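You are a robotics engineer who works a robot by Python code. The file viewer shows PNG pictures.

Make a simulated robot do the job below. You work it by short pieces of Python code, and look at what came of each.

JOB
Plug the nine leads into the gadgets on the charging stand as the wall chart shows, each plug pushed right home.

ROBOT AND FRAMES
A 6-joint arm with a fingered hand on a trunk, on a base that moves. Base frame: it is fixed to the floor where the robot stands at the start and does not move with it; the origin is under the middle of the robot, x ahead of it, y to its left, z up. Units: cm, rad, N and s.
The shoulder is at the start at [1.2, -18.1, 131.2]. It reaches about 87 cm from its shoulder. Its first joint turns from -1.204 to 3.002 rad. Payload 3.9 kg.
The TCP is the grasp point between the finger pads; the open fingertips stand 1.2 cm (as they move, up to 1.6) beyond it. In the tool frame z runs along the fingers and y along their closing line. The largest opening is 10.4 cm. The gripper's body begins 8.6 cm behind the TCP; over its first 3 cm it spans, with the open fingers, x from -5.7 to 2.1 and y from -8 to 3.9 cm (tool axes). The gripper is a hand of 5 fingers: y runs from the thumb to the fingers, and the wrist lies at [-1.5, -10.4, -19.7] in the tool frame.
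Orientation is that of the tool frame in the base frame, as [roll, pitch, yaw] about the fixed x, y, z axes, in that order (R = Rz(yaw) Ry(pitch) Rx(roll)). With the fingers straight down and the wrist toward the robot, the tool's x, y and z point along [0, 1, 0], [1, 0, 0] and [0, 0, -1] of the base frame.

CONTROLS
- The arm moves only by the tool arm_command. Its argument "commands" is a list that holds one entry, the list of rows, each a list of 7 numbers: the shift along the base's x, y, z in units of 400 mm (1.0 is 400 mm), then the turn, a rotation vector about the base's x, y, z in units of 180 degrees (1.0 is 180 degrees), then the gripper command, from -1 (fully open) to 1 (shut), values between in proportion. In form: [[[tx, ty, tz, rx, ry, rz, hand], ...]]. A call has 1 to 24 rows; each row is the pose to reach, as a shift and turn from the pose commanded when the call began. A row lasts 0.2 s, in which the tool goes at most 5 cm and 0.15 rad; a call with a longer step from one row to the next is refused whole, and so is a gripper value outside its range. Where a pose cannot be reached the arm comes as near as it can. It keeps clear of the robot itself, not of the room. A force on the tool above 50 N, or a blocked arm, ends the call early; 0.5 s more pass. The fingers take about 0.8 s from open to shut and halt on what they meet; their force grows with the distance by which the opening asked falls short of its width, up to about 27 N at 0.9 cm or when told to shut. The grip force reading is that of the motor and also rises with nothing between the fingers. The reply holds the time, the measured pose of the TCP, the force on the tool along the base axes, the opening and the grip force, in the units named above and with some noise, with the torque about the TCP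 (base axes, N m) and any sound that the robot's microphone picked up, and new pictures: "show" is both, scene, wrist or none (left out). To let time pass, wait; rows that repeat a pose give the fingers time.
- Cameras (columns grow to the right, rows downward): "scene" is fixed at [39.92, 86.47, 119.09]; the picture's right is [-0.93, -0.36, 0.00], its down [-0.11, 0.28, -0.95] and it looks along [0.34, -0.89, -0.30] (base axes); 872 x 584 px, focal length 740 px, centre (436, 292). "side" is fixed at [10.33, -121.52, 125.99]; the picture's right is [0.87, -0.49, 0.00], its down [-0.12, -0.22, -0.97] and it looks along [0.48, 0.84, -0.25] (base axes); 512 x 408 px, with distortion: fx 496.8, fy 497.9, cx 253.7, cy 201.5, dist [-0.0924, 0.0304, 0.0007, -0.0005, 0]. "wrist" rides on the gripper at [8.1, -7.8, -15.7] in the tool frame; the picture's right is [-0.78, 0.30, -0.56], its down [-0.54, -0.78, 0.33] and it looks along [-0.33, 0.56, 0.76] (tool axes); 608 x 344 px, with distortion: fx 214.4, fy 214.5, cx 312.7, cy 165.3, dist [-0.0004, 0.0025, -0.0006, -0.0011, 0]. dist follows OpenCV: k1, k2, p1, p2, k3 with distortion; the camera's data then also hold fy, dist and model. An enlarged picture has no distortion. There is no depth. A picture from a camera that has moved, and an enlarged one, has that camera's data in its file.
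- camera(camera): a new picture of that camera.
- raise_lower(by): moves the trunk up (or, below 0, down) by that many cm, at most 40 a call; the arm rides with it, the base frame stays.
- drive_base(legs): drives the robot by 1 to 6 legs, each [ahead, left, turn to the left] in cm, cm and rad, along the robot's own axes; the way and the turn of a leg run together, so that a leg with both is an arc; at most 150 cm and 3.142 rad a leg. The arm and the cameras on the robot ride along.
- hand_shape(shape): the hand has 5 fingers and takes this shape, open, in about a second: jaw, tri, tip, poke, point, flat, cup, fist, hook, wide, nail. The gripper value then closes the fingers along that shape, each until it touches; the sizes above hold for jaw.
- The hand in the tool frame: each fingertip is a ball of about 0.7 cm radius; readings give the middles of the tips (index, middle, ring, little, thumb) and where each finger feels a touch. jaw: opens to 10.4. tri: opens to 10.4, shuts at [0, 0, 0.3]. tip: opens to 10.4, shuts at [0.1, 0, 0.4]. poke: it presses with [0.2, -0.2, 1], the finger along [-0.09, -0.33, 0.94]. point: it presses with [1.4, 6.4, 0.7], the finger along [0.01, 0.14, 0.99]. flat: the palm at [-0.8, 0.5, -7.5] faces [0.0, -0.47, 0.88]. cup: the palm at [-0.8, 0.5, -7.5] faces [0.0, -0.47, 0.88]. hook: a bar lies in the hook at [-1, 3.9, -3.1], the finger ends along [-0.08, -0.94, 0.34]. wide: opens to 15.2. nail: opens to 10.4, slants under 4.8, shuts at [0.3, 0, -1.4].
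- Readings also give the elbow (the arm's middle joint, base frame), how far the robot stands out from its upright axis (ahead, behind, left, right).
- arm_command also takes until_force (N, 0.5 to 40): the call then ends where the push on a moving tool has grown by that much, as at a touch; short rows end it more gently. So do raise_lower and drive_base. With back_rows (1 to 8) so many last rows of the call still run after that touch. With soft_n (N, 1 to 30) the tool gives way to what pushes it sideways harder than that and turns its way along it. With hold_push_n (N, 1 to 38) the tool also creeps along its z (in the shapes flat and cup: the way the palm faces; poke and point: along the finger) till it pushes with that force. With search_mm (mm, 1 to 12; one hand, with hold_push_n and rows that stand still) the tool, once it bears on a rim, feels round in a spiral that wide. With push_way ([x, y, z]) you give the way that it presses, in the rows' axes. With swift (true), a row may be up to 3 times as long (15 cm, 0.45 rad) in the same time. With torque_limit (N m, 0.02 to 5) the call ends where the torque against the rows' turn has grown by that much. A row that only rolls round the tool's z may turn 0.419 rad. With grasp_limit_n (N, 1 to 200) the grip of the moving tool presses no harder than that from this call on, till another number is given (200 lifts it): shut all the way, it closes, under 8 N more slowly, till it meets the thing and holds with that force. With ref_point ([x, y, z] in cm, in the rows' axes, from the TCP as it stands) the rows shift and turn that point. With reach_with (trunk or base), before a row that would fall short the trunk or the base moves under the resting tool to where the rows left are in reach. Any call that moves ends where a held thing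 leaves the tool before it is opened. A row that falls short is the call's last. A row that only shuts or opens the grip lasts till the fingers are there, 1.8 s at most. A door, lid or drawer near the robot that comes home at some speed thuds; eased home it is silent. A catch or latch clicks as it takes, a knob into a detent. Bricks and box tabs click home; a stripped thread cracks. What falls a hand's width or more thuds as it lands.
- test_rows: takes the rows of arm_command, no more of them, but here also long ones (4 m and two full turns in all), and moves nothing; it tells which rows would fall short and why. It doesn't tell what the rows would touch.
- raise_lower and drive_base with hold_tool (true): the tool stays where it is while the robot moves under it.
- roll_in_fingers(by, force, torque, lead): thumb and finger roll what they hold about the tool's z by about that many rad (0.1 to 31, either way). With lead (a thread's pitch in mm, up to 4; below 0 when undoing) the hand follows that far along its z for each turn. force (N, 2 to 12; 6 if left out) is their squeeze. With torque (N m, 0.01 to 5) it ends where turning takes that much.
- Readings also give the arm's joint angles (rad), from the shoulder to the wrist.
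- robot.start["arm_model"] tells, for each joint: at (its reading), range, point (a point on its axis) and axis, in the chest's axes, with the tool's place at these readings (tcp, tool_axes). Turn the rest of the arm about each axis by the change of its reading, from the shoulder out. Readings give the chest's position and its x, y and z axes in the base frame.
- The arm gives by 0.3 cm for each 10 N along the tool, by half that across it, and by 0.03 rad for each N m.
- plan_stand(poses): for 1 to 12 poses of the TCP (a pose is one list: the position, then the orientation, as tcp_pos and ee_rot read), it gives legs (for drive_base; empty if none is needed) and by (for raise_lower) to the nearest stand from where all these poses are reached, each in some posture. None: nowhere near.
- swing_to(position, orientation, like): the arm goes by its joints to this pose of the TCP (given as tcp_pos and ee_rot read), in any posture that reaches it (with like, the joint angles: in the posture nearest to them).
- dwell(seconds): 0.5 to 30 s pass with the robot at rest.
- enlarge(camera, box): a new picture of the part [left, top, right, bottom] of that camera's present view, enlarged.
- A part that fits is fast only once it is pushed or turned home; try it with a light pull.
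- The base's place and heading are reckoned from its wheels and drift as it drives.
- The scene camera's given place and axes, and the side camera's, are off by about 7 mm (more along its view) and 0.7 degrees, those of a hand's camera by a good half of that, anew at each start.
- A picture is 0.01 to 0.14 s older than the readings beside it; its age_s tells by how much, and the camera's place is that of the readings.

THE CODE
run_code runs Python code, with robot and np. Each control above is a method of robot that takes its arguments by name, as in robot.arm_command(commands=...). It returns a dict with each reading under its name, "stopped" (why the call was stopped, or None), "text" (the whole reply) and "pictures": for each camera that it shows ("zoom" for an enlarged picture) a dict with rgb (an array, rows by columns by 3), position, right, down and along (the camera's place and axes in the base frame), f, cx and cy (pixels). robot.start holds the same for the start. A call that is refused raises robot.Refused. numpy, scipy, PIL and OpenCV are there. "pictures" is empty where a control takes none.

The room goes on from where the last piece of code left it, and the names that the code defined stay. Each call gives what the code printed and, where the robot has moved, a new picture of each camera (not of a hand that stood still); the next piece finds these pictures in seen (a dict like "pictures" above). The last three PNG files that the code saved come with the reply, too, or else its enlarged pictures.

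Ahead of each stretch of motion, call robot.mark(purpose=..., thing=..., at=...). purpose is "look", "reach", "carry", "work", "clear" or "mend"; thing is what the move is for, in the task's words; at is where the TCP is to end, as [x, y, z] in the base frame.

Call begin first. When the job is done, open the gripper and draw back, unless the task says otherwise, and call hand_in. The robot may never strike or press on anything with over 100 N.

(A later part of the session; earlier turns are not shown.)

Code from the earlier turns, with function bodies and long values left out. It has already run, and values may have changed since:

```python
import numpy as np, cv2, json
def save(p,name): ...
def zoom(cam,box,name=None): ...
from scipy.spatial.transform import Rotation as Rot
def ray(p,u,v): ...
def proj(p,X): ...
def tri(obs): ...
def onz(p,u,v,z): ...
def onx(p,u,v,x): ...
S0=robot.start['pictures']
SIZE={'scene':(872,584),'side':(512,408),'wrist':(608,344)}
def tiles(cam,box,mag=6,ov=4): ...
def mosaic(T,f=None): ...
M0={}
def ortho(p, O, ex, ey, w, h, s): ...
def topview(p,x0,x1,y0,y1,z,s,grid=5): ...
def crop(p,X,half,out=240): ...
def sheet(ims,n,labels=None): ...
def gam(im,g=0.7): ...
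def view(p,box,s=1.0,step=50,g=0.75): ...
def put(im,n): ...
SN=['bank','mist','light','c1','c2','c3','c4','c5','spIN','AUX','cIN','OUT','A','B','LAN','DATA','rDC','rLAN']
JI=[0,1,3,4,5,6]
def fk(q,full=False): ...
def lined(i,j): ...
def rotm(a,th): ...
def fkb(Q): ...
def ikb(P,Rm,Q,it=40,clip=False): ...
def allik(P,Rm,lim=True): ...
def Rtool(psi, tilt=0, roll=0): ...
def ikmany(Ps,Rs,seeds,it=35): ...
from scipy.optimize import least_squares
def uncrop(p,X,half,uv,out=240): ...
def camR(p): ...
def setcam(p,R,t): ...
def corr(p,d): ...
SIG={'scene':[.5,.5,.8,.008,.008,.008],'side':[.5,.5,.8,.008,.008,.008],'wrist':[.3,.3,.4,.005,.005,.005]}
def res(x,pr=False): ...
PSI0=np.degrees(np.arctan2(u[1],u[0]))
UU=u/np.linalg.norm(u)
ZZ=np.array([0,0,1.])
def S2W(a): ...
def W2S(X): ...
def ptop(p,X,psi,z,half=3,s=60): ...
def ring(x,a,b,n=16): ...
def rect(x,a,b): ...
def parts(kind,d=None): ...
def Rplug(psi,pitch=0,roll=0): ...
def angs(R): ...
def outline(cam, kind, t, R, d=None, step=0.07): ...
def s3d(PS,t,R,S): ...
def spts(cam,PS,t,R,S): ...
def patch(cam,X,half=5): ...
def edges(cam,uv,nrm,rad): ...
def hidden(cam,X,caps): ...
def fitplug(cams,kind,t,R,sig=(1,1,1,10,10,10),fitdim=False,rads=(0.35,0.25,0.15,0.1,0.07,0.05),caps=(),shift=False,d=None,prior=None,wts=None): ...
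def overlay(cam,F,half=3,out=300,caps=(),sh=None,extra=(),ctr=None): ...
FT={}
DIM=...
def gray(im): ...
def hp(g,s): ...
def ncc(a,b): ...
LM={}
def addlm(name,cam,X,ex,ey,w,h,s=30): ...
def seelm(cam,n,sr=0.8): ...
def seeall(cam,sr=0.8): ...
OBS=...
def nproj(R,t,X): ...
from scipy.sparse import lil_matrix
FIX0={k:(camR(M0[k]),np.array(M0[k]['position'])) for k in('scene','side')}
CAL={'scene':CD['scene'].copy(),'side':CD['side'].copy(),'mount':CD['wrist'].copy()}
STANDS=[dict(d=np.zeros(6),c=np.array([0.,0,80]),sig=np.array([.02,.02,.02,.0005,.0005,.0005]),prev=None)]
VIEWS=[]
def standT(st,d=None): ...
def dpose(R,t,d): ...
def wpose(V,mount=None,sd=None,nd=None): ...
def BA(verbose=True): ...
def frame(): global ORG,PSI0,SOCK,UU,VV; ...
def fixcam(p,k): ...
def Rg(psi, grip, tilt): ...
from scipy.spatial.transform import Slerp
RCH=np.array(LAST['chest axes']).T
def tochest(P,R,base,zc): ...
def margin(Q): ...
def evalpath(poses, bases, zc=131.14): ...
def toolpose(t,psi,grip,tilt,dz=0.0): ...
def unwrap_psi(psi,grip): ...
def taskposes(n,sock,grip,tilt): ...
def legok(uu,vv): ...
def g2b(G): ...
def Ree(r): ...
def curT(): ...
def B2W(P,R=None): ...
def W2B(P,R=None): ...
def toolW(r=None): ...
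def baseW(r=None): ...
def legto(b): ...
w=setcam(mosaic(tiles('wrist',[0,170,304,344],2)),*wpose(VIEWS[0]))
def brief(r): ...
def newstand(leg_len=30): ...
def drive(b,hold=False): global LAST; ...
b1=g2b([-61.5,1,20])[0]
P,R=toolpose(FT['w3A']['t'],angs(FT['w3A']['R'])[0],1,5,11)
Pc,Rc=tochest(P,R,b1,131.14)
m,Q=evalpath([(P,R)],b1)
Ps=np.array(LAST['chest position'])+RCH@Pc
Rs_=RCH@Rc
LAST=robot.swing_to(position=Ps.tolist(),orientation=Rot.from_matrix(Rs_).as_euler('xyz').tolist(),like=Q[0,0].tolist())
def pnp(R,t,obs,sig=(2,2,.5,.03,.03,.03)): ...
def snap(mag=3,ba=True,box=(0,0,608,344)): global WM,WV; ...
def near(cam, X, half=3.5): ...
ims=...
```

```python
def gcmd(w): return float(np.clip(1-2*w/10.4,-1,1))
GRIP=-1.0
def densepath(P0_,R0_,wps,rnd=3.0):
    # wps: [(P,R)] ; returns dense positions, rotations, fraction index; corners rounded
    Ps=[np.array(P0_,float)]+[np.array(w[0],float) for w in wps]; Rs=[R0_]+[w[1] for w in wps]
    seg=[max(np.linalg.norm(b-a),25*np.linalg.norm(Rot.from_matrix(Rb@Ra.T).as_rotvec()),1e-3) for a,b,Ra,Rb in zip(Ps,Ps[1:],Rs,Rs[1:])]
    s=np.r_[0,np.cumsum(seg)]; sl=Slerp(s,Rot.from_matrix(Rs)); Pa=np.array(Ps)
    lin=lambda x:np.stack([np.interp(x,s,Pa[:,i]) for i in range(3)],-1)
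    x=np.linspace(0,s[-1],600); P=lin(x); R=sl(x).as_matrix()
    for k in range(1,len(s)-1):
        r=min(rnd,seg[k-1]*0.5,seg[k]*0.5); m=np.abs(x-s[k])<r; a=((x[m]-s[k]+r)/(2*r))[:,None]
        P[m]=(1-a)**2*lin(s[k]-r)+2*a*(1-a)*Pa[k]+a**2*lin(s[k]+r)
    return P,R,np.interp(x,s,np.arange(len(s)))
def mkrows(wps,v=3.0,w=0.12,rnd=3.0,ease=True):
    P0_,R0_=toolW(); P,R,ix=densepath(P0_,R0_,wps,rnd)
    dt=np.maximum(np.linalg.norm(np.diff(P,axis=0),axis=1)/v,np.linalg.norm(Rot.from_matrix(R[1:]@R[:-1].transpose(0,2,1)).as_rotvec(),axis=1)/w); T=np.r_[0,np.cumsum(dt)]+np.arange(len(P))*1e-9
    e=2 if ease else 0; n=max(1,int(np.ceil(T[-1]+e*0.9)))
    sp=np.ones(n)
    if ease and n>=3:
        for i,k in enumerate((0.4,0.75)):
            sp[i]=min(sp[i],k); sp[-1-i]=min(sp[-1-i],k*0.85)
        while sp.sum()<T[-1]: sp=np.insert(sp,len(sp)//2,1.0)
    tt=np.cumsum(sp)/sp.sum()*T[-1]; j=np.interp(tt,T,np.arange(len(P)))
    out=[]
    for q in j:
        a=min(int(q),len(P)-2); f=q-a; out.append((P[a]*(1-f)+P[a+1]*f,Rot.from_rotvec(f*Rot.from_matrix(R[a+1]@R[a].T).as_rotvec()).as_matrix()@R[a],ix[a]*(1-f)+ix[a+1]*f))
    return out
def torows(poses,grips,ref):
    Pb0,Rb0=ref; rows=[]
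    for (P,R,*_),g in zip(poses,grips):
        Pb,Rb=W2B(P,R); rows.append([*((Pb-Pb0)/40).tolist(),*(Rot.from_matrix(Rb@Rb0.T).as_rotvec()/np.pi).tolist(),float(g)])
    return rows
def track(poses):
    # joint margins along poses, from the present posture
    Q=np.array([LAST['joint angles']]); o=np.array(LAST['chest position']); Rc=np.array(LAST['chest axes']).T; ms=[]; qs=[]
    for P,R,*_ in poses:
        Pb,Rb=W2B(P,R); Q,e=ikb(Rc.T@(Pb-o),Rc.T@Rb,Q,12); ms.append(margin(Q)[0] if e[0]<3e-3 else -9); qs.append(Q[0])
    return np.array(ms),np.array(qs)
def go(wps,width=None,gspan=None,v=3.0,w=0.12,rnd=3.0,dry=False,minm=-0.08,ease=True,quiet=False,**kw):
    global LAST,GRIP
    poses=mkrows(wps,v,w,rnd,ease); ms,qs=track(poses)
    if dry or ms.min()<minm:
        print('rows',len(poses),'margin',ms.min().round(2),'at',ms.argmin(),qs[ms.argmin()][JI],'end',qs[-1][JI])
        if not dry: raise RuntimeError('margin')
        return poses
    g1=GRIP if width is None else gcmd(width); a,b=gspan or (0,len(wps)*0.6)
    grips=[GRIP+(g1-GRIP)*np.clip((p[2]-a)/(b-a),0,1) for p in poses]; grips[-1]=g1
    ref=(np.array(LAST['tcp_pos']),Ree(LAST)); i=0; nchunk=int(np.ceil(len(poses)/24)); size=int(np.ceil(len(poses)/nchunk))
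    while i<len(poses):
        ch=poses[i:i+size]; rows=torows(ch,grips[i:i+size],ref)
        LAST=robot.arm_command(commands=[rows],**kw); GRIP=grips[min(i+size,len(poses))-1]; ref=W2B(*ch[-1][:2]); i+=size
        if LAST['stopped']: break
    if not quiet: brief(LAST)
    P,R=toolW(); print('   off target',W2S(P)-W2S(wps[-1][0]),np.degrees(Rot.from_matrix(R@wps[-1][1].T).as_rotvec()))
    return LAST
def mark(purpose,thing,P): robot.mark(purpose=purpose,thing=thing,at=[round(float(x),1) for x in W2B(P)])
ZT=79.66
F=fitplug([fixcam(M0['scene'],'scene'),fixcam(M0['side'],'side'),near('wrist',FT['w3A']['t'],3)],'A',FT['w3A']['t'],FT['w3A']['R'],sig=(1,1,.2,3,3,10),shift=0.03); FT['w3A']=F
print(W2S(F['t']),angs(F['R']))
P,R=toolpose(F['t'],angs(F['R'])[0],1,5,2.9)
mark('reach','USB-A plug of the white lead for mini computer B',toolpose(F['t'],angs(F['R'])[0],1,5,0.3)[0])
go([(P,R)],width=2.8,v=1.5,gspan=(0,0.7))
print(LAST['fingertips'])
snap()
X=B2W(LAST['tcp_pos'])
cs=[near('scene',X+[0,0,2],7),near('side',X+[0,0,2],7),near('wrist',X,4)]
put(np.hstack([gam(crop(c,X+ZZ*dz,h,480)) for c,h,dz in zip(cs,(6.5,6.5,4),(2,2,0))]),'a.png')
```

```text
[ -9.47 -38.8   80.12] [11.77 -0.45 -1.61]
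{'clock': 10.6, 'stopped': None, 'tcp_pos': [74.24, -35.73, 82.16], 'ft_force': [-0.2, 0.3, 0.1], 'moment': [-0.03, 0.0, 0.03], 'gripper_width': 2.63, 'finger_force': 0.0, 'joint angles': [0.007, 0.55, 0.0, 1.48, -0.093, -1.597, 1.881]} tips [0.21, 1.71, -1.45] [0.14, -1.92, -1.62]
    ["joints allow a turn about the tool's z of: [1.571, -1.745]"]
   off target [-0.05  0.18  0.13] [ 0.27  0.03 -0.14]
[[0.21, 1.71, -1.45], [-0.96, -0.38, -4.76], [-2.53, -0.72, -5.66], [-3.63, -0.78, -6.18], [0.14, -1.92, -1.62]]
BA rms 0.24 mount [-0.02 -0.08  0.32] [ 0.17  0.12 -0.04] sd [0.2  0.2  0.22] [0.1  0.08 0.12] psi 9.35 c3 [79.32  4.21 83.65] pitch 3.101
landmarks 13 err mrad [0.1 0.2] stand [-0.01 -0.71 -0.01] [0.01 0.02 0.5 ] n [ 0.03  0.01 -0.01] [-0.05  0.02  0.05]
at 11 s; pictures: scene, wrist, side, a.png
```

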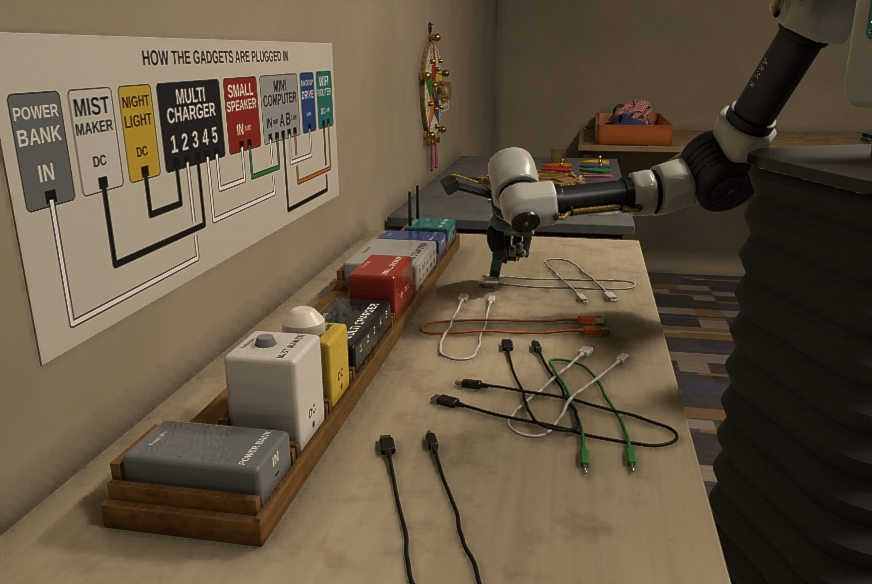

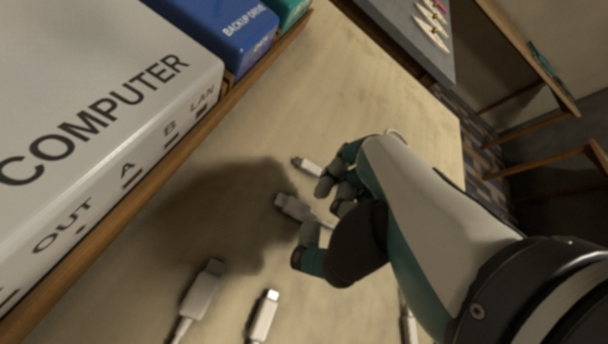

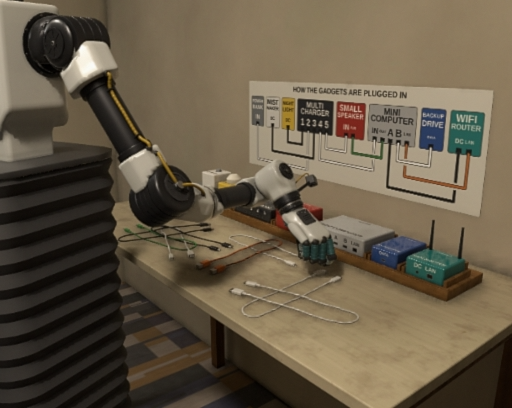

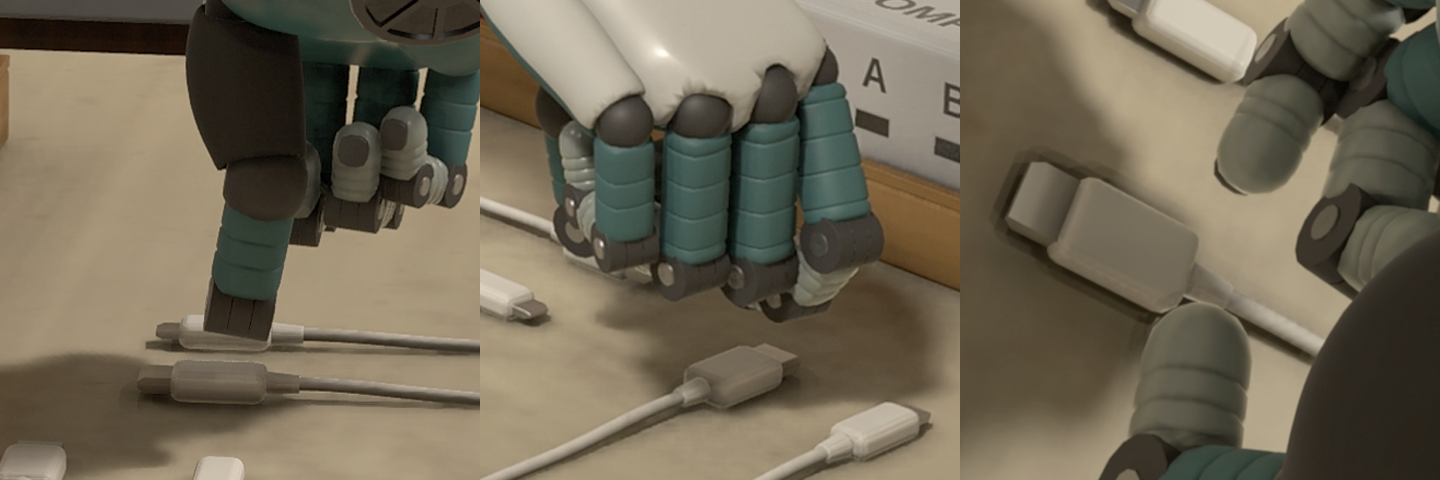

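```python
mark('reach','USB-A plug of the white lead for mini computer B',toolpose(F['t'],angs(F['R'])[0],1,5,0.3)[0])
LAST=robot.hand_shape(shape='tip'); GRIP=-1.0; brief(LAST)
PIN=np.array([0.1,0,0.35])
F=FT['w3A']
P,R=toolpose(F['t'],angs(F['R'])[0],1,5,1.45)
print(W2S(P),W2S(toolW()[0]))
rows=torows([(P,R)]*4,[-0.5,0.0,gcmd(2.7),gcmd(2.7)],(np.array(LAST['tcp_pos']),Ree(LAST)))
LAST=robot.arm_command(commands=[rows]); GRIP=gcmd(2.7); brief(LAST); print(LAST['fingertips'])
snap()
def tipsW(r=None):
    r=r or LAST; P,R=toolW(r); return np.array(r['fingertips'])@R.T+P
def circ(cam,c,r):
    d=c-cam['position']; d/=np.linalg.norm(d); a=np.cross(d,ZZ+[.01,0,0]); a/=np.linalg.norm(a); b=np.cross(d,a); t=np.linspace(0,2*np.pi,24,endpoint=False)[:,None]
    return c+r*(np.cos(t)*a+np.sin(t)*b)
X=B2W(LAST['tcp_pos']); T=tipsW()
cs=[near('scene',X+[0,0,2],5),near('side',X+[0,0,2],5),near('wrist',X,4)]
put(np.hstack([overlay(c,F,h,480,ctr=X+ZZ*dz,extra=[circ(c,T[0],0.7),circ(c,T[4],0.7)]) for c,h,dz in zip(cs,(4.5,4.5,3.5),(1.5,1.5,0))]),'a.png')
print(W2S(T[0]),W2S(T[4]),W2S(F['t']))
```

```text
{'clock': 11.5, 'stopped': None, 'tcp_pos': [74.23, -35.75, 82.17], 'ft_force': [-0.2, 0.4, -0.5], 'moment': [0.0, -0.02, 0.01], 'gripper_width': 9.44, 'finger_force': 0.1, 'joint angles': [0.007, 0.55, 0.0, 1.48, -0.093, -1.597, 1.881]} tips [-0.07, 5.48, 0.25] [0.1, -5.72, 0.22]
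[-11.25 -38.9   81.91] [-11.29 -38.86  82.13]
{'clock': 14.0, 'stopped': None, 'tcp_pos': [74.34, -35.92, 81.77], 'ft_force': [-0.7, 0.8, -0.7], 'moment': [-0.01, 0.05, -0.02], 'gripper_width': 2.67, 'finger_force': 0.0, 'joint angles': [0.007, 0.545, 0.0, 1.468, -0.106, -1.581, 1.876]} tips [0.04, 2.15, 0.4] [0.0, -2.14, 0.28]
    ['mean force: [0.04, 0.05, 0.09]', "joints allow a turn about the tool's z of: [1.571, -1.745]"]
[[0.04, 2.15, 0.4], [-0.78, -0.42, -4.71], [-2.54, -0.66, -5.49], [-3.7, -0.73, -6.22], [0.0, -2.14, 0.28]]
BA rms 0.3 mount [-0.02 -0.1   0.22] [ 0.16  0.14 -0.04] sd [0.2  0.2  0.22] [0.1  0.08 0.12] psi 9.35 c3 [79.4   4.28 83.65] pitch 3.109
landmarks 13 err mrad [0.08 0.19] stand [ 0.04 -0.71 -0.01] [0.03 0.02 0.52] n [-0.02  0.04 -0.12] [-0.02 -0.09 -0.01]
[-11.06 -41.24  81.34] [-11.32 -36.96  81.43] [ -9.62 -38.88  80.12]
at 14 s; pictures: scene, wrist, side, a.png
```

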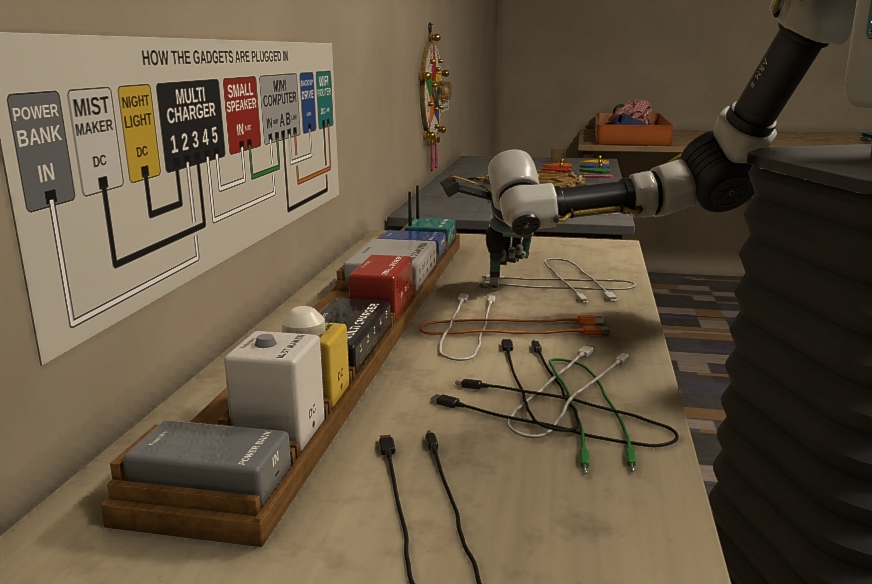

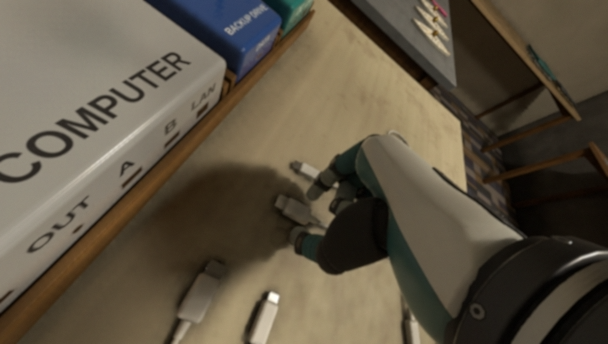

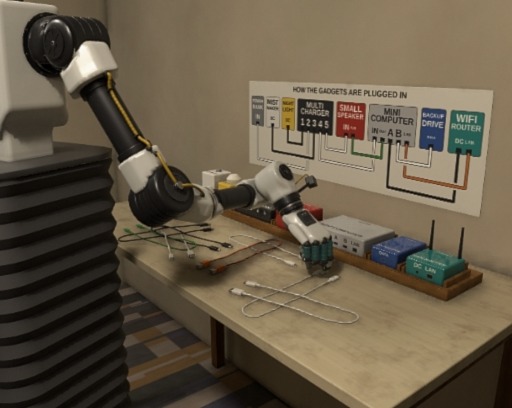

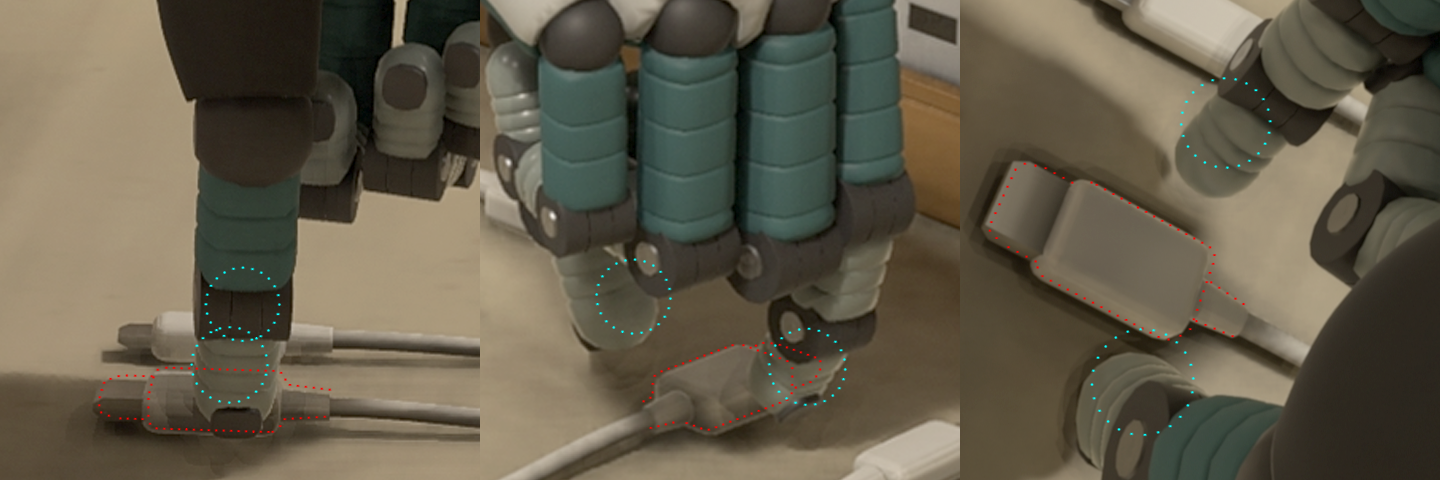

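```python
for V in VIEWS[1:]:
    R,t,e=pnp(*wpose(V),V['obs']); Rb,tb=dpose(V['R'],V['t'],CAL['mount']); Rs,ts=standT(STANDS[1])
    print(np.round(t,3),np.round(Rs@tb+ts,3),np.round(t-(Rs@tb+ts),3),np.degrees(Rot.from_matrix(R@(Rs@Rb).T).as_rotvec()))
print(LAST['tcp_pos'],LAST['ee_rot'],LAST['clock'])
for i in range(3):
    r=robot.camera(camera='wrist'); p=r['pictures']['wrist']; print({k:v for k,v in r.items() if k not in('pictures',)},np.round(p['position'],3),p['age_s'])
print(VIEWS[-1]['t'],seen['wrist']['position'])
Rt=Ree(LAST); print(Rt.T@(VIEWS[-1]['t']-LAST['tcp_pos']))
Rt=Ree(robot.start); print(Rt.T@(VIEWS[0]['t']-robot.start['tcp_pos']))
```

```text
[ 79.61 -27.73 106.38] [ 79.58 -27.69 106.43] [ 0.03 -0.05 -0.06] [-0.03  0.02  0.04]
[ 79.65 -27.27  98.43] [ 79.7  -27.2   98.45] [-0.04 -0.07 -0.03] [ 0.   -0.02 -0.08]
[ 79.62 -27.21  98.13] [ 79.61 -27.32  98.05] [0.01 0.11 0.07] [ 0.07 -0.02  0.03]
[74.34, -35.92, 81.77] [3.136, -0.09, 0.204] 14.0
{'stopped': None, 'text': 'taken', 'taken': ''} [ 79.31 -26.97  98.24] 0.041
{'stopped': None, 'text': 'taken', 'taken': ''} [ 79.31 -26.97  98.24] 0.041
{'stopped': None, 'text': 'taken', 'taken': ''} [ 79.31 -26.97  98.24] 0.041
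[ 79.31 -26.97  98.24] [ 79.31 -26.97  98.24]
[  8.13  -7.67 -15.85]
[  8.08  -7.81 -15.8 ]
at 14 s; pictures: none, as the robot has not moved
```

```python
NSIG=np.array([.07,.07,.07,.002,.002,.002])
GAUGE={n:LM[n]['X'].copy() for n in('s_bank','s_rLAN')}
k_=3.1/np.linalg.norm(SOCK['c1']-SOCK['c5'])*4; c_=SOCK['c3']
for n in GAUGE: GAUGE[n]=c_+(GAUGE[n]-c_)*k_; GAUGE[n][2]=83.65
STANDS[0]['sig']=np.array([1,1,1,.0007,.0007,.02]); 
def BA(verbose=True):
    ln=list(LM); li={n:i for i,n in enumerate(ln)}; ns=len(STANDS); nv=len(VIEWS); o1=18; o2=o1+6*ns; o3=o2+6*nv
    x0=np.concatenate([CAL['scene'],CAL['side'],CAL['mount']]+[s['d'] for s in STANDS]+[v['n'] for v in VIEWS]+[LM[n]['X'] for n in ln])
    XL0=np.array([LM[n]['X0'] for n in ln]); si=[li['s_'+n] for n in SN]
    blocks=[(k,np.array([li[n] for n in OBS[k]]),np.array(list(OBS[k].values()))) for k in OBS]+[(j,np.array([li[n] for n in v['obs']],int),np.array(list(v['obs'].values())).reshape(-1,2)) for j,v in enumerate(VIEWS)]
    ssig=np.array([s['sig'] for s in STANDS]); ssig[:,2]=0.04; ssig[0,2]=1
    def rs(x,sp=None):
        X=x[o3:].reshape(-1,3); r=[]; cols=[]
        def add(v,c):
            r.append(np.ravel(v))
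            if sp is not None: cols.extend(c)
        for k,idx,uv in blocks:
            if len(idx)==0: continue
            if k in FIX0: i=0 if k=='scene' else 6; R,t=dpose(*FIX0[k],x[i:i+6]); c=list(range(i,i+6)); sg=0.00012
            else:
                V=VIEWS[k]; a=o1+6*V['st']; b=o2+6*k; R,t=wpose(V,x[12:18],x[a:a+6],x[b:b+6]); c=list(range(12,18))+list(range(a,a+6))+list(range(b,b+6)); sg=0.0005
            e=(nproj(R,t,X[idx])-uv)/sg; e=e/(1+(e**2).sum(1,keepdims=True)/4)**0.35
            add(e,[c+[o3+3*i,o3+3*i+1,o3+3*i+2] for i in idx for _ in(0,1)] if sp is not None else None)
        one=lambda a,n:[[a+i] for i in range(n)]
        add(x[:18]/np.r_[SIG['scene'],SIG['side'],SIG['wrist']],one(0,18))
        sd=x[o1:o2].reshape(-1,6).copy(); sd[1:,2]-=sd[0,2]
        add(sd/ssig,[[o1+i,o1+2] for i in range(6*ns)])
        add(x[o2:o3]/np.tile(NSIG,nv),one(o2,6*nv))
        add((X-XL0)/3,one(o3,X.size))
        add((X[si[1:],2]-X[si[:-1],2])/0.01,[[o3+3*a+2,o3+3*b+2] for a,b in zip(si[1:],si[:-1])])
        for n,G in GAUGE.items(): add((X[li[n]]-G)/0.002,one(o3+3*li[n],3))
        if sp is not None: return cols
        return np.concatenate(r)
    cols=rs(x0,True); Sp=lil_matrix((len(cols),len(x0)),dtype=int)
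    for i,c in enumerate(cols): Sp[i,sorted(set(c))]=1
    from scipy.optimize._numdiff import approx_derivative,group_columns
    Sp=Sp.tocsr(); gr=group_columns(Sp); x=x0
    for it in range(12):
        r=rs(x); J=approx_derivative(rs,x,method='2-point',abs_step=1e-6,sparsity=(Sp,gr)); H=(J.T@J).toarray(); g=J.T@r
        dx=-np.linalg.solve(H+1e-10*np.diag(np.diag(H)),g); a=1
        while a>0.01 and (rs(x+a*dx)**2).sum()>(r**2).sum(): a/=2
        x=x+a*dx
        if np.abs(a*dx).max()<1e-3: break
    CAL['scene'],CAL['side'],CAL['mount']=x[:6],x[6:12],x[12:18]
    for i,s_ in enumerate(STANDS): s_['d']=x[o1+6*i:o1+6*i+6]
    for i,v_ in enumerate(VIEWS): v_['n']=x[o2+6*i:o2+6*i+6]
    for i,n in enumerate(ln): LM[n]['X']=x[o3+3*i:o3+3*i+3]
    frame()
    if verbose:
        sd=np.sqrt(np.diag(np.linalg.inv(H)))
        print('BA rms',round(float(np.sqrt((rs(x)**2).mean())),2),'mount',CAL['mount'][:3],np.degrees(CAL['mount'][3:]),'sd',sd[12:15],np.degrees(sd[15:18]))
BA(); print(STANDS[0]['d'],STANDS[1]['d'],SOCK['c3'],PSI0)
def recam(cs): return [fixcam(cs[0],'scene'),fixcam(cs[1],'side'),setcam(cs[2],*wpose(WV))]
cs=recam(cs)
for n in FT:
    F0=FT[n]; cams=[fixcam(M0['scene'],'scene'),fixcam(M0['side'],'side')]
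    if n[:2]=='w3': cams+=[cs[2]]
    elif n not in('k1A','g1','g2'): cams+=[setcam(M0['wrist'],*wpose(VIEWS[0]))]
    FT[n]=fitplug(cams,F0['kind'],F0['t'],F0['R'],sig=(1,1,1,2,2,10),rads=(0.25,0.2,0.15,0.1,0.07,0.05)); print(n,W2S(FT[n]['t']),round(FT[n]['t'][2]-DIM[F0['kind']][2]/2,2),FT[n]['q'],end=' | ')
F=FT['w3A']; T=tipsW(); X=toolW()[0]
put(np.hstack([overlay(c,F,h,480,ctr=X+ZZ*dz,extra=[circ(c,T[0],0.7),circ(c,T[4],0.7)]) for c,h,dz in zip(cs,(3,3,3),(0,0,0))]),'a.png')
print(W2S(T[0]),W2S(T[4]),W2S(F['t']))
```

```text
BA rms 0.24 mount [ 0.02 -0.03  0.05] [0.05 0.16 0.06] sd [0.29 0.29 0.37] [0.15 0.13 0.22]
[ 0.26 -0.06 -0.18 -0.   -0.    0.  ] [ 0.05 -0.94 -0.18  0.    0.    0.01] [79.4   4.28 83.67] 9.357457643871339
w1A [-27.87 -10.96  80.09] 79.68 [0.98, 0.74, 0.94] | w1B [-32.84  -9.41  80.03] 79.67 [0.92, 0.75, 0.87] | k3A [-16.32 -11.35  80.09] 79.68 [0.89, 0.96, 0.95] | k3B [-20.31 -11.47  80.13] 79.66 [0.86, 0.91, 0.97] | o1 [-29.6  -18.1   80.21] 79.64 [0.85, 0.72, 0.78] | g1 [-27.5   20.5   80.09] 79.66 [0.93, 0.79] | w4A [-31.79 -34.12  80.07] 79.66 [0.88, 0.72, 0.78] | w4B [-27.08 -32.66  80.03] 79.67 [0.86, 0.6, 0.88] | k1A [-6.44 19.28 80.11] 79.7 [0.96, 0.86] | k1B [-10.94  17.58  80.16] 79.7 [0.81, 0.9, 0.9] | k2A [-10.21   8.42  80.1 ] 79.69 [0.99, 0.96, 0.96] | k2B [-12.26   3.6   80.15] 79.69 [1.0, 1.0, 0.91] | g2 [-32.15  19.42  80.08] 79.65 [0.97, 0.87] | o2 [-28.78 -22.82  80.2 ] 79.62 [0.87, 0.8, 0.85] | w2A [ -6.9  -31.45  80.1 ] 79.69 [0.81, 0.72, 0.84] | w2B [-11.72 -31.55  80.05] 79.69 [0.82, 0.69, 0.82] | w3A [ -9.52 -38.79  80.08] 79.67 [0.77, 0.62, 0.62] | w3B [ -9.07 -43.67  80.03] 79.67 [0.94, 0.64, 0.21] | [-10.98 -41.32  81.19] [-11.25 -37.04  81.28] [ -9.52 -38.79  80.08]
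at 14 s; pictures: a.png
```

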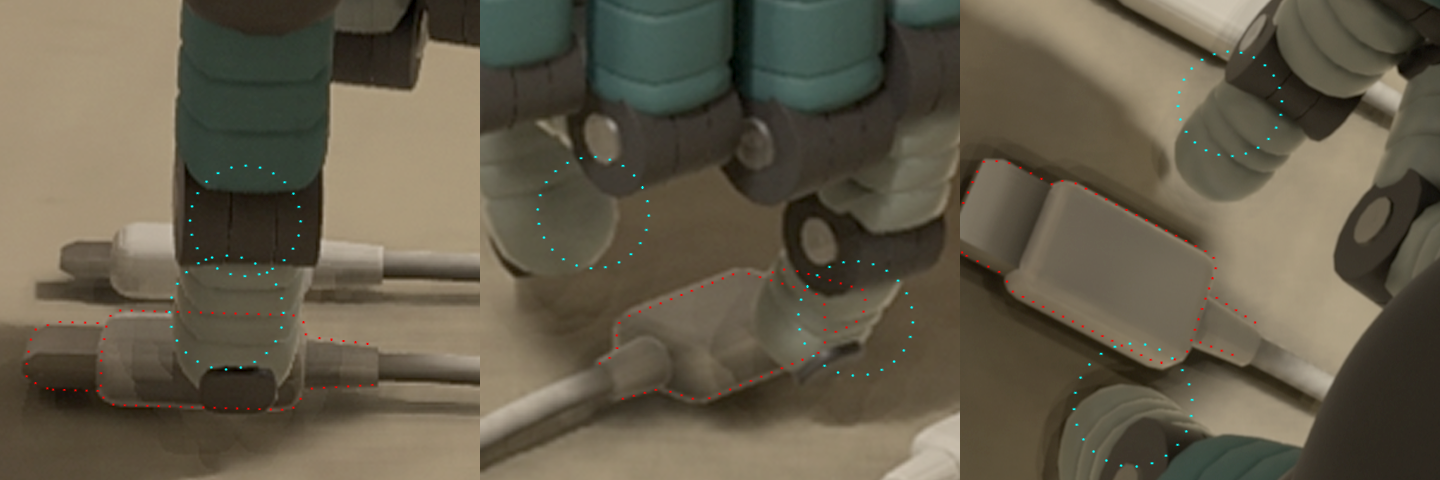

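```python
th,e1=tri([(cs[0],*uncrop(cs[0],X,3,(238,335),480)),(cs[1],*uncrop(cs[1],X,3,(75,215),480)),(cs[2],*uncrop(cs[2],X,3,(158,442),480))])
ix,e2=tri([(cs[1],*uncrop(cs[1],X,3,(327,318),480)),(cs[2],*uncrop(cs[2],X,3,(264,152),480))])
print(W2S(th),e1,W2S(ix),e2,np.linalg.norm(th-ix))
# tool pose implied by the seen camera pose and a mount
def toolfromcam(V=None,r=None):
    V=V or WV; r=r or LAST
    Rc,tc=wpose(V); Rm,tm=dpose(RMN,TMN,CAL['mount']); R=Rc@Rm.T; return tc-R@tm,R
Rs_=[];ts_=[]
for V,r in((VIEWS[0],robot.start),(VIEWS[-1],LAST)):
    Rt=Ree(r); Rs_.append(Rt.T@V['R']); ts_.append(Rt.T@(V['t']-r['tcp_pos']))
print(ts_,Rs_)
RMN=Rot.from_matrix(Rs_).mean().as_matrix(); TMN=np.array([8.1,-7.77,-15.75])
P,R=toolfromcam(); print('tips in tool frame, seen',R.T@(ix-P),R.T@(th-P),'read',LAST['fingertips'][0],LAST['fingertips'][4])
```

```text
[-11.4  -36.59  81.12] [0.05, 0.05, 0.09] [-11.21 -40.73  81.05] [0.01, 0.01] 4.140466048554857
[array([  8.08,  -7.81, -15.8 ]), array([  8.13,  -7.67, -15.85])] [array([[-0.78, -0.53, -0.33],
       [ 0.29, -0.78,  0.56],
       [-0.56,  0.33,  0.76]]), array([[-0.78, -0.53, -0.33],
       [ 0.29, -0.78,  0.56],
       [-0.56,  0.33,  0.76]])]
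tips in tool frame, seen [-0.26  1.56  0.68] [-0.23 -2.58  0.59] read [0.04, 2.15, 0.4] [0.0, -2.14, 0.28]
at 14 s; pictures: none, as the robot has not moved
```

```python
MOUNT0=CAL['mount'].copy(); MOUNT0[:3]+=RMN.T@np.array([0.27,0.51,-0.30]); MOUNT0[3:]=0
import inspect
SIG['wrist']=[.08,.08,.08,.006,.006,.006]
# shift the nominal mount so that the prior is centred on the measured one
def rebase(V):
    if not V.get('rb'): V['t']=V['t']+V['R']@MOUNT0[:3]; V['rb']=True
for V in VIEWS: rebase(V)
TMN=TMN+RMN@MOUNT0[:3]; CAL['mount'][:3]=0
REL=[]
def snap(mag=3,ba=True,box=(0,0,608,344),verbose=True):
    global WM,WV
    raw=mosaic(tiles('wrist',list(box),mag))
    V=dict(R=camR(raw),t=np.array(raw['position']),st=len(STANDS)-1,n=np.zeros(6),obs={}); rebase(V)
    Rt=Ree(LAST); REL.append((Rt.T@V['R'],Rt.T@(V['t']-LAST['tcp_pos'])))
    first=not any(v['st']==V['st'] for v in VIEWS)
    R,t=wpose(V)
    for sr in((2.0,0.6,0.4) if first else (0.6,0.4)):
        obs=seeall(setcam(raw,R,t),sr)
        if len(obs)<3: break
        R,t,e=pnp(R,t,obs)
    if len(obs)>=3: obs={n:o for (n,o),x in zip(obs.items(),e) if x<0.005}
    V['obs']=obs; WV=V
    if len(obs)>=(4 if first else 3):
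        if first:
            st=STANDS[-1]; X=np.array([LM[n]['X'] for n in obs]); uv=np.array(list(obs.values())); d0=st['d'].copy()
            def rs(x): d=d0.copy(); d[[0,1,5]]=x; return (nproj(*wpose(V,sd=d),X)-uv).ravel()*1000
            d0[[0,1,5]]=least_squares(rs,d0[[0,1,5]],x_scale=[1,1,.02]).x; st['d']=d0
        VIEWS.append(V)
        if ba: BA(verbose)
        e=np.linalg.norm(nproj(*wpose(V),np.array([LM[n]['X'] for n in obs]))-np.array(list(obs.values())),axis=1)
        print('landmarks',len(obs),'err mrad',np.round([np.median(e)*1e3,e.max()*1e3],2),'stand',STANDS[-1]['d'][:3],np.degrees(STANDS[-1]['d'][5:]),'n',V['n'][:3],np.degrees(V['n'][3:]))
    else: print('few landmarks',list(obs))
    WM=setcam(raw,*wpose(V)); return WM
BA(); cs=recam(cs)
P,R=toolfromcam(); print('tips in tool frame, seen',R.T@(ix-P),R.T@(th-P)); print('cam-based',W2S(P),'read',W2S(toolW()[0]))
def seenoff(): return toolfromcam()[0]-toolW()[0]
F=FT['w3A']; ps=angs(F['R'])[0]; print(ps)
PIN=np.array([0.02,0,0.35])
t0=F['t'].copy(); t0[2]=ZT+0.75
P,R=toolpose(t0,ps,1,5,0); off=seenoff(); print(W2S(P),off)
go([(P-off-ZZ*0.35,R)],v=0.3,ease=False,until_force=2.5)
print(W2S(tipsW()[[0,4]]))
```

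```text
BA rms 0.24 mount [0. 0. 0.] [0.04 0.17 0.08] sd [0.08 0.08 0.08] [0.17 0.14 0.25]
tips in tool frame, seen [0.   2.07 0.38] [ 0.03 -2.07  0.29]
cam-based [-11.36 -38.66  81.42] read [-11.43 -38.68  81.26]
13.232671544932524
[-11.16 -38.9   80.76] [0.07 0.03 0.16]
{'clock': 15.4, 'stopped': "stopped in row 4: the force on the tool changed by as much as was asked; the commanded pose now lies on the row's line, as far along as the tool got", 'tcp_pos': [74.52, -36.05, 81.25], 'ft_force': [-0.4, -0.7, 0.5], 'moment': [0.0, 0.0, -0.04], 'gripper_width': 2.72, 'finger_force': 0.1, 'joint angles': [0.01, 0.543, 0.0, 1.443, -0.108, -1.555, 1.869]} tips [0.04, 2.15, 0.4] [-0.02, -2.15, 0.33]
    ["joints allow a turn about the tool's z of: [1.745, -1.745]", "stopped in row 4: the force on the tool changed by as much as was asked; the commanded pose now lies on the row's line, as far along as the tool got"]
   off target [-0.03  0.08  0.49] [-0.22 -0.15 -0.42]
[[-11.06 -40.98  80.35]
 [-11.39 -36.69  80.4 ]]
at 15 s; pictures: scene, wrist, side
```

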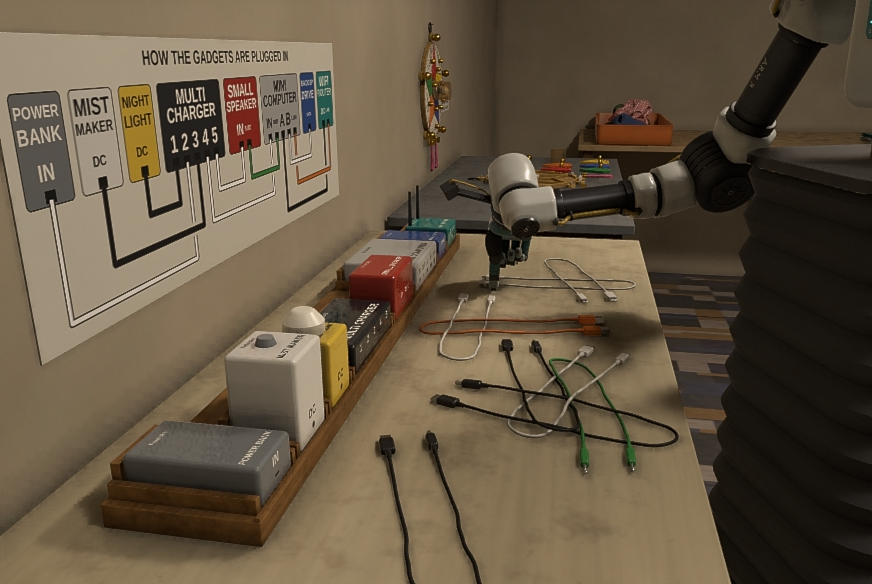

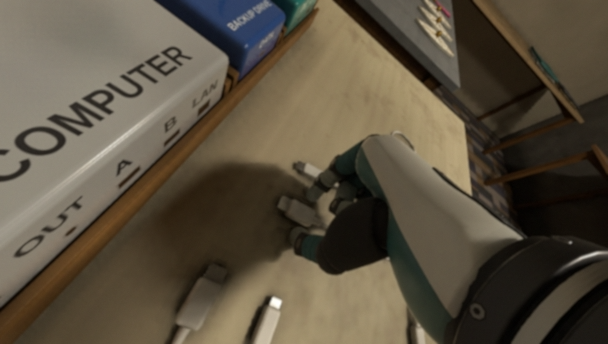

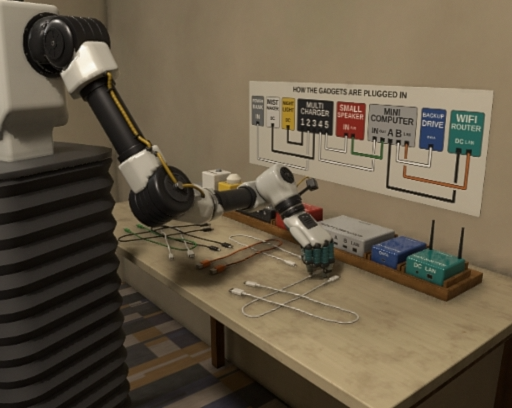

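```python
def still(n,g,**kw):
    global LAST,GRIP
    gs=g if isinstance(g,list) else [g]*n
    LAST=robot.arm_command(commands=[[[0,0,0,0,0,0,float(x)] for x in gs]],**kw); GRIP=gs[-1]; brief(LAST); return LAST
still(2,1.0,hold_push_n=2,grasp_limit_n=15)
snap(); X=toolfromcam()[0]
def fingers():
    P,R=toolfromcam(); T=np.array(LAST['fingertips']); caps=[]
    for a,d,r in((T[0],np.array([0.25,0.55,-0.8]),0.72),(T[4],np.array([0,-0.4,-0.92]),0.85)):
        for s_ in np.arange(0,3.1,0.4): caps.append((P+R@(a+d*s_),r+0.05*s_))
    return caps
cs=[near('scene',X,4),near('side',X,4),near('wrist',X,4)]; caps=fingers()
F=fitplug(cs,'A',FT['w3A']['t'],FT['w3A']['R'],sig=(1,1,1,10,10,10),caps=caps,shift=0.02); print(W2S(F['t']),angs(F['R'])-[PSI0,0,0],F['q'])
put(np.hstack([overlay(c,F,3,480,caps=caps) for c in cs]),'a.png')
```

```text
{'clock': 16.8, 'stopped': None, 'tcp_pos': [74.52, -36.01, 81.21], 'ft_force': [0.6, -0.7, 1.1], 'moment': [-0.01, 0.02, -0.03], 'gripper_width': 1.17, 'finger_force': 15.2, 'joint angles': [0.012, 0.541, 0.0, 1.442, -0.11, -1.553, 1.869]} tips [0.07, 1.02, 0.39] [0.08, -1.57, 0.3]
    ['mean force: [0.0, -0.67, 0.98]', 'touch: [[0.11, 0.58, 0.31], -, -, -, [-0.06, -1.01, 0.27]]', "joints allow a turn about the tool's z of: [1.745, -1.745]"]
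BA rms 0.24 mount [0. 0. 0.] [0.   0.2  0.14] sd [0.08 0.08 0.08] [0.16 0.13 0.24]
landmarks 13 err mrad [0.05 0.26] stand [-0.35 -0.61 -0.48] [0.81] n [ 0.04  0.01 -0.1 ] [ 0.06  0.   -0.06]
[ -9.52 -38.49  80.14] [ 5.48  1.02 -3.49] [0.77, 0.79, 0.8]
at 17 s; pictures: scene, wrist, side, a.png
```

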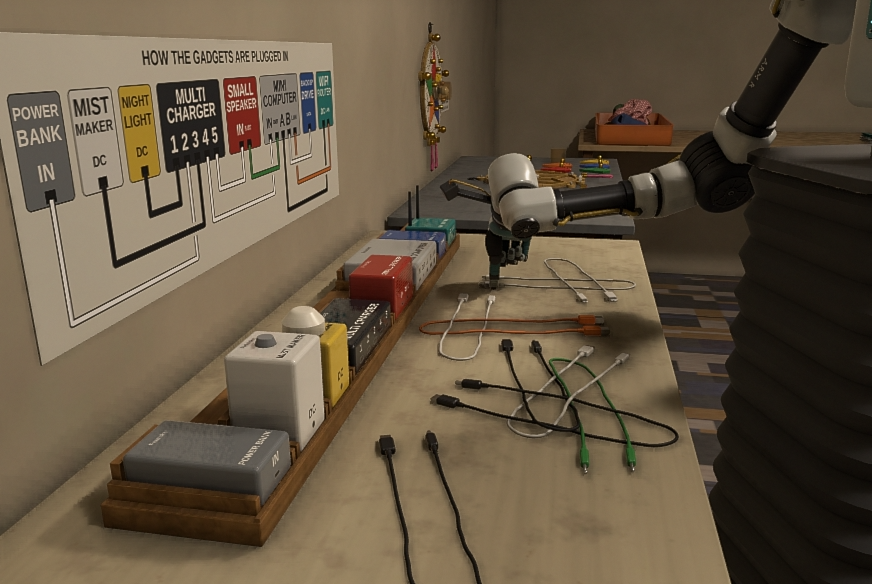

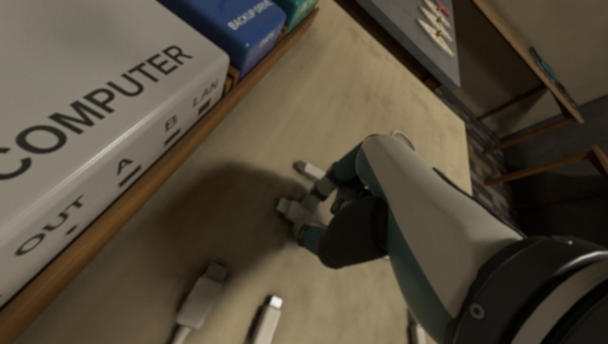

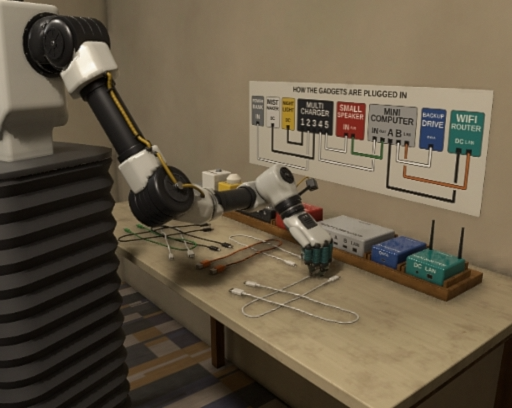

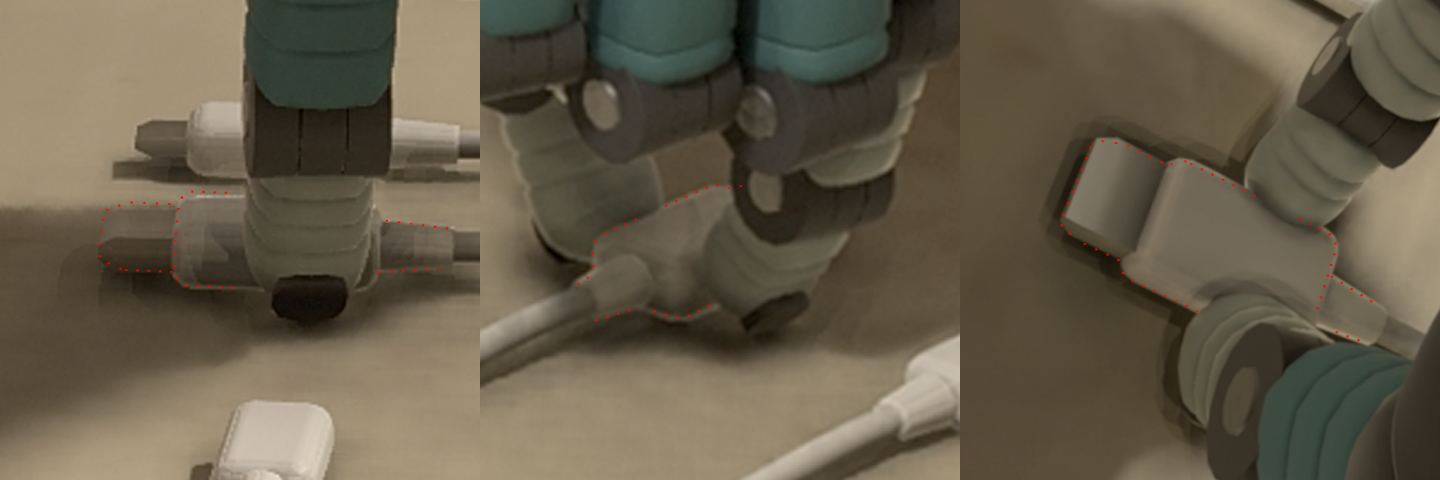

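```python
def inhand(F):
    P,R=toolfromcam(); return dict(t=R.T@(F['t']-P),R=R.T@F['R'],kind=F['kind'])
def toolfor(H,t,Rp): R=Rp@H['R'].T; return t-R@H['t'],R
def plugnow(H,seen=True):
    P,R=toolfromcam() if seen else toolW(); return dict(t=P+R@H['t'],R=R@H['R'],kind=H['kind'])
def presock(s,kind,gap): return SOCK[s]-UU*(DIM[kind][3]+gap)
def tiperr(F,s): return W2S(F['t']+F['R'][:,0]*DIM[F['kind']][3])-W2S(SOCK[s])
def measure(H,s=None,show='a.png',half=2.6,use=(0,1,2),sig=(.4,.4,.4,6,6,6),rads=(0.35,0.25,0.15,0.1,0.07,0.05),new=True):
    global cs,caps
    if new: snap(verbose=False)
    F0=plugnow(H); X=F0['t']
    if new: cs=[near('scene',X,3.8),near('side',X,3.8),near('wrist',X,3.8)]
    caps=fingers()
    F=fitplug([cs[i] for i in use],H['kind'],F0['t'],F0['R'],sig=np.array(sig),caps=caps,shift=0.015,rads=rads); H2=inhand(F)
    print('plug',W2S(F['t']),'yaw,pitch,roll',angs(F['R'])-[PSI0,0,0],'q',F['q'],'| in hand',H2['t'],'moved',H2['t']-H['t'],np.degrees(Rot.from_matrix(H['R'].T@H2['R']).as_rotvec()))
    ex=[]
    if s: print('tip error u,v,z',tiperr(F,s)); ex=[SOCK[s][None]]
    put(np.hstack([overlay(c,F,half,440,caps=caps,extra=ex,ctr=F['t']) for c in cs]),show)
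    return F,H2
F['R']=Rplug(angs(F['R'])[0],0.5,-1)
H=inhand(F); print(H)
P1,R1=toolfor(H,presock('B','A',0.8),Rplug(PSI0)); P0_,R0_=toolW()
mark('carry','USB-A plug of the white lead to mini computer B',P1)
go([(P0_+ZZ*3.8,R0_),(P1-UU*2,R1),(P1,R1)],v=1.2,rnd=2)
F,H=measure(H,'B')
```

```text
{'t': array([ 1.64, -0.28,  0.78]), 'R': array([[ 1.  , -0.03,  0.08],
       [-0.03, -1.  , -0.01],
       [ 0.08,  0.01, -1.  ]]), 'kind': 'A'}
{'clock': 19.9, 'stopped': None, 'tcp_pos': [82.16, -33.46, 84.66], 'ft_force': [-0.7, -0.4, 0.1], 'moment': [-0.01, -0.01, 0.01], 'gripper_width': 1.11, 'finger_force': 14.7, 'joint angles': [0.372, 0.475, 0.0, 1.122, -0.197, -1.588, 1.796]} tips [0.06, 1.09, 0.37] [-0.01, -1.36, 0.27]
    ['touch: [[0.09, 0.69, 0.45], -, -, -, [0.07, -0.9, 0.17]]', "joints allow a turn about the tool's z of: [0.698, -2.967]"]
   off target [ 0.11 -0.01 -0.12] [-0.05 -0.16 -0.07]
landmarks 9 err mrad [0.1  2.15] stand [-0.24 -0.3  -0.46] [0.49] n [ 0.06 -0.07  0.04] [-0.04 -0.03  0.01]
plug [ -1.64 -37.35  83.66] yaw,pitch,roll [-0.88  0.23  2.35] q [0.79, 0.83, 0.91] | in hand [ 1.65 -0.16  0.81] moved [0.01 0.12 0.03] [ 2.38 -0.13 -0.49]
tip error u,v,z [-0.72 -0.19  0.01]
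at 20 s; pictures: scene, wrist, side, a.png
```

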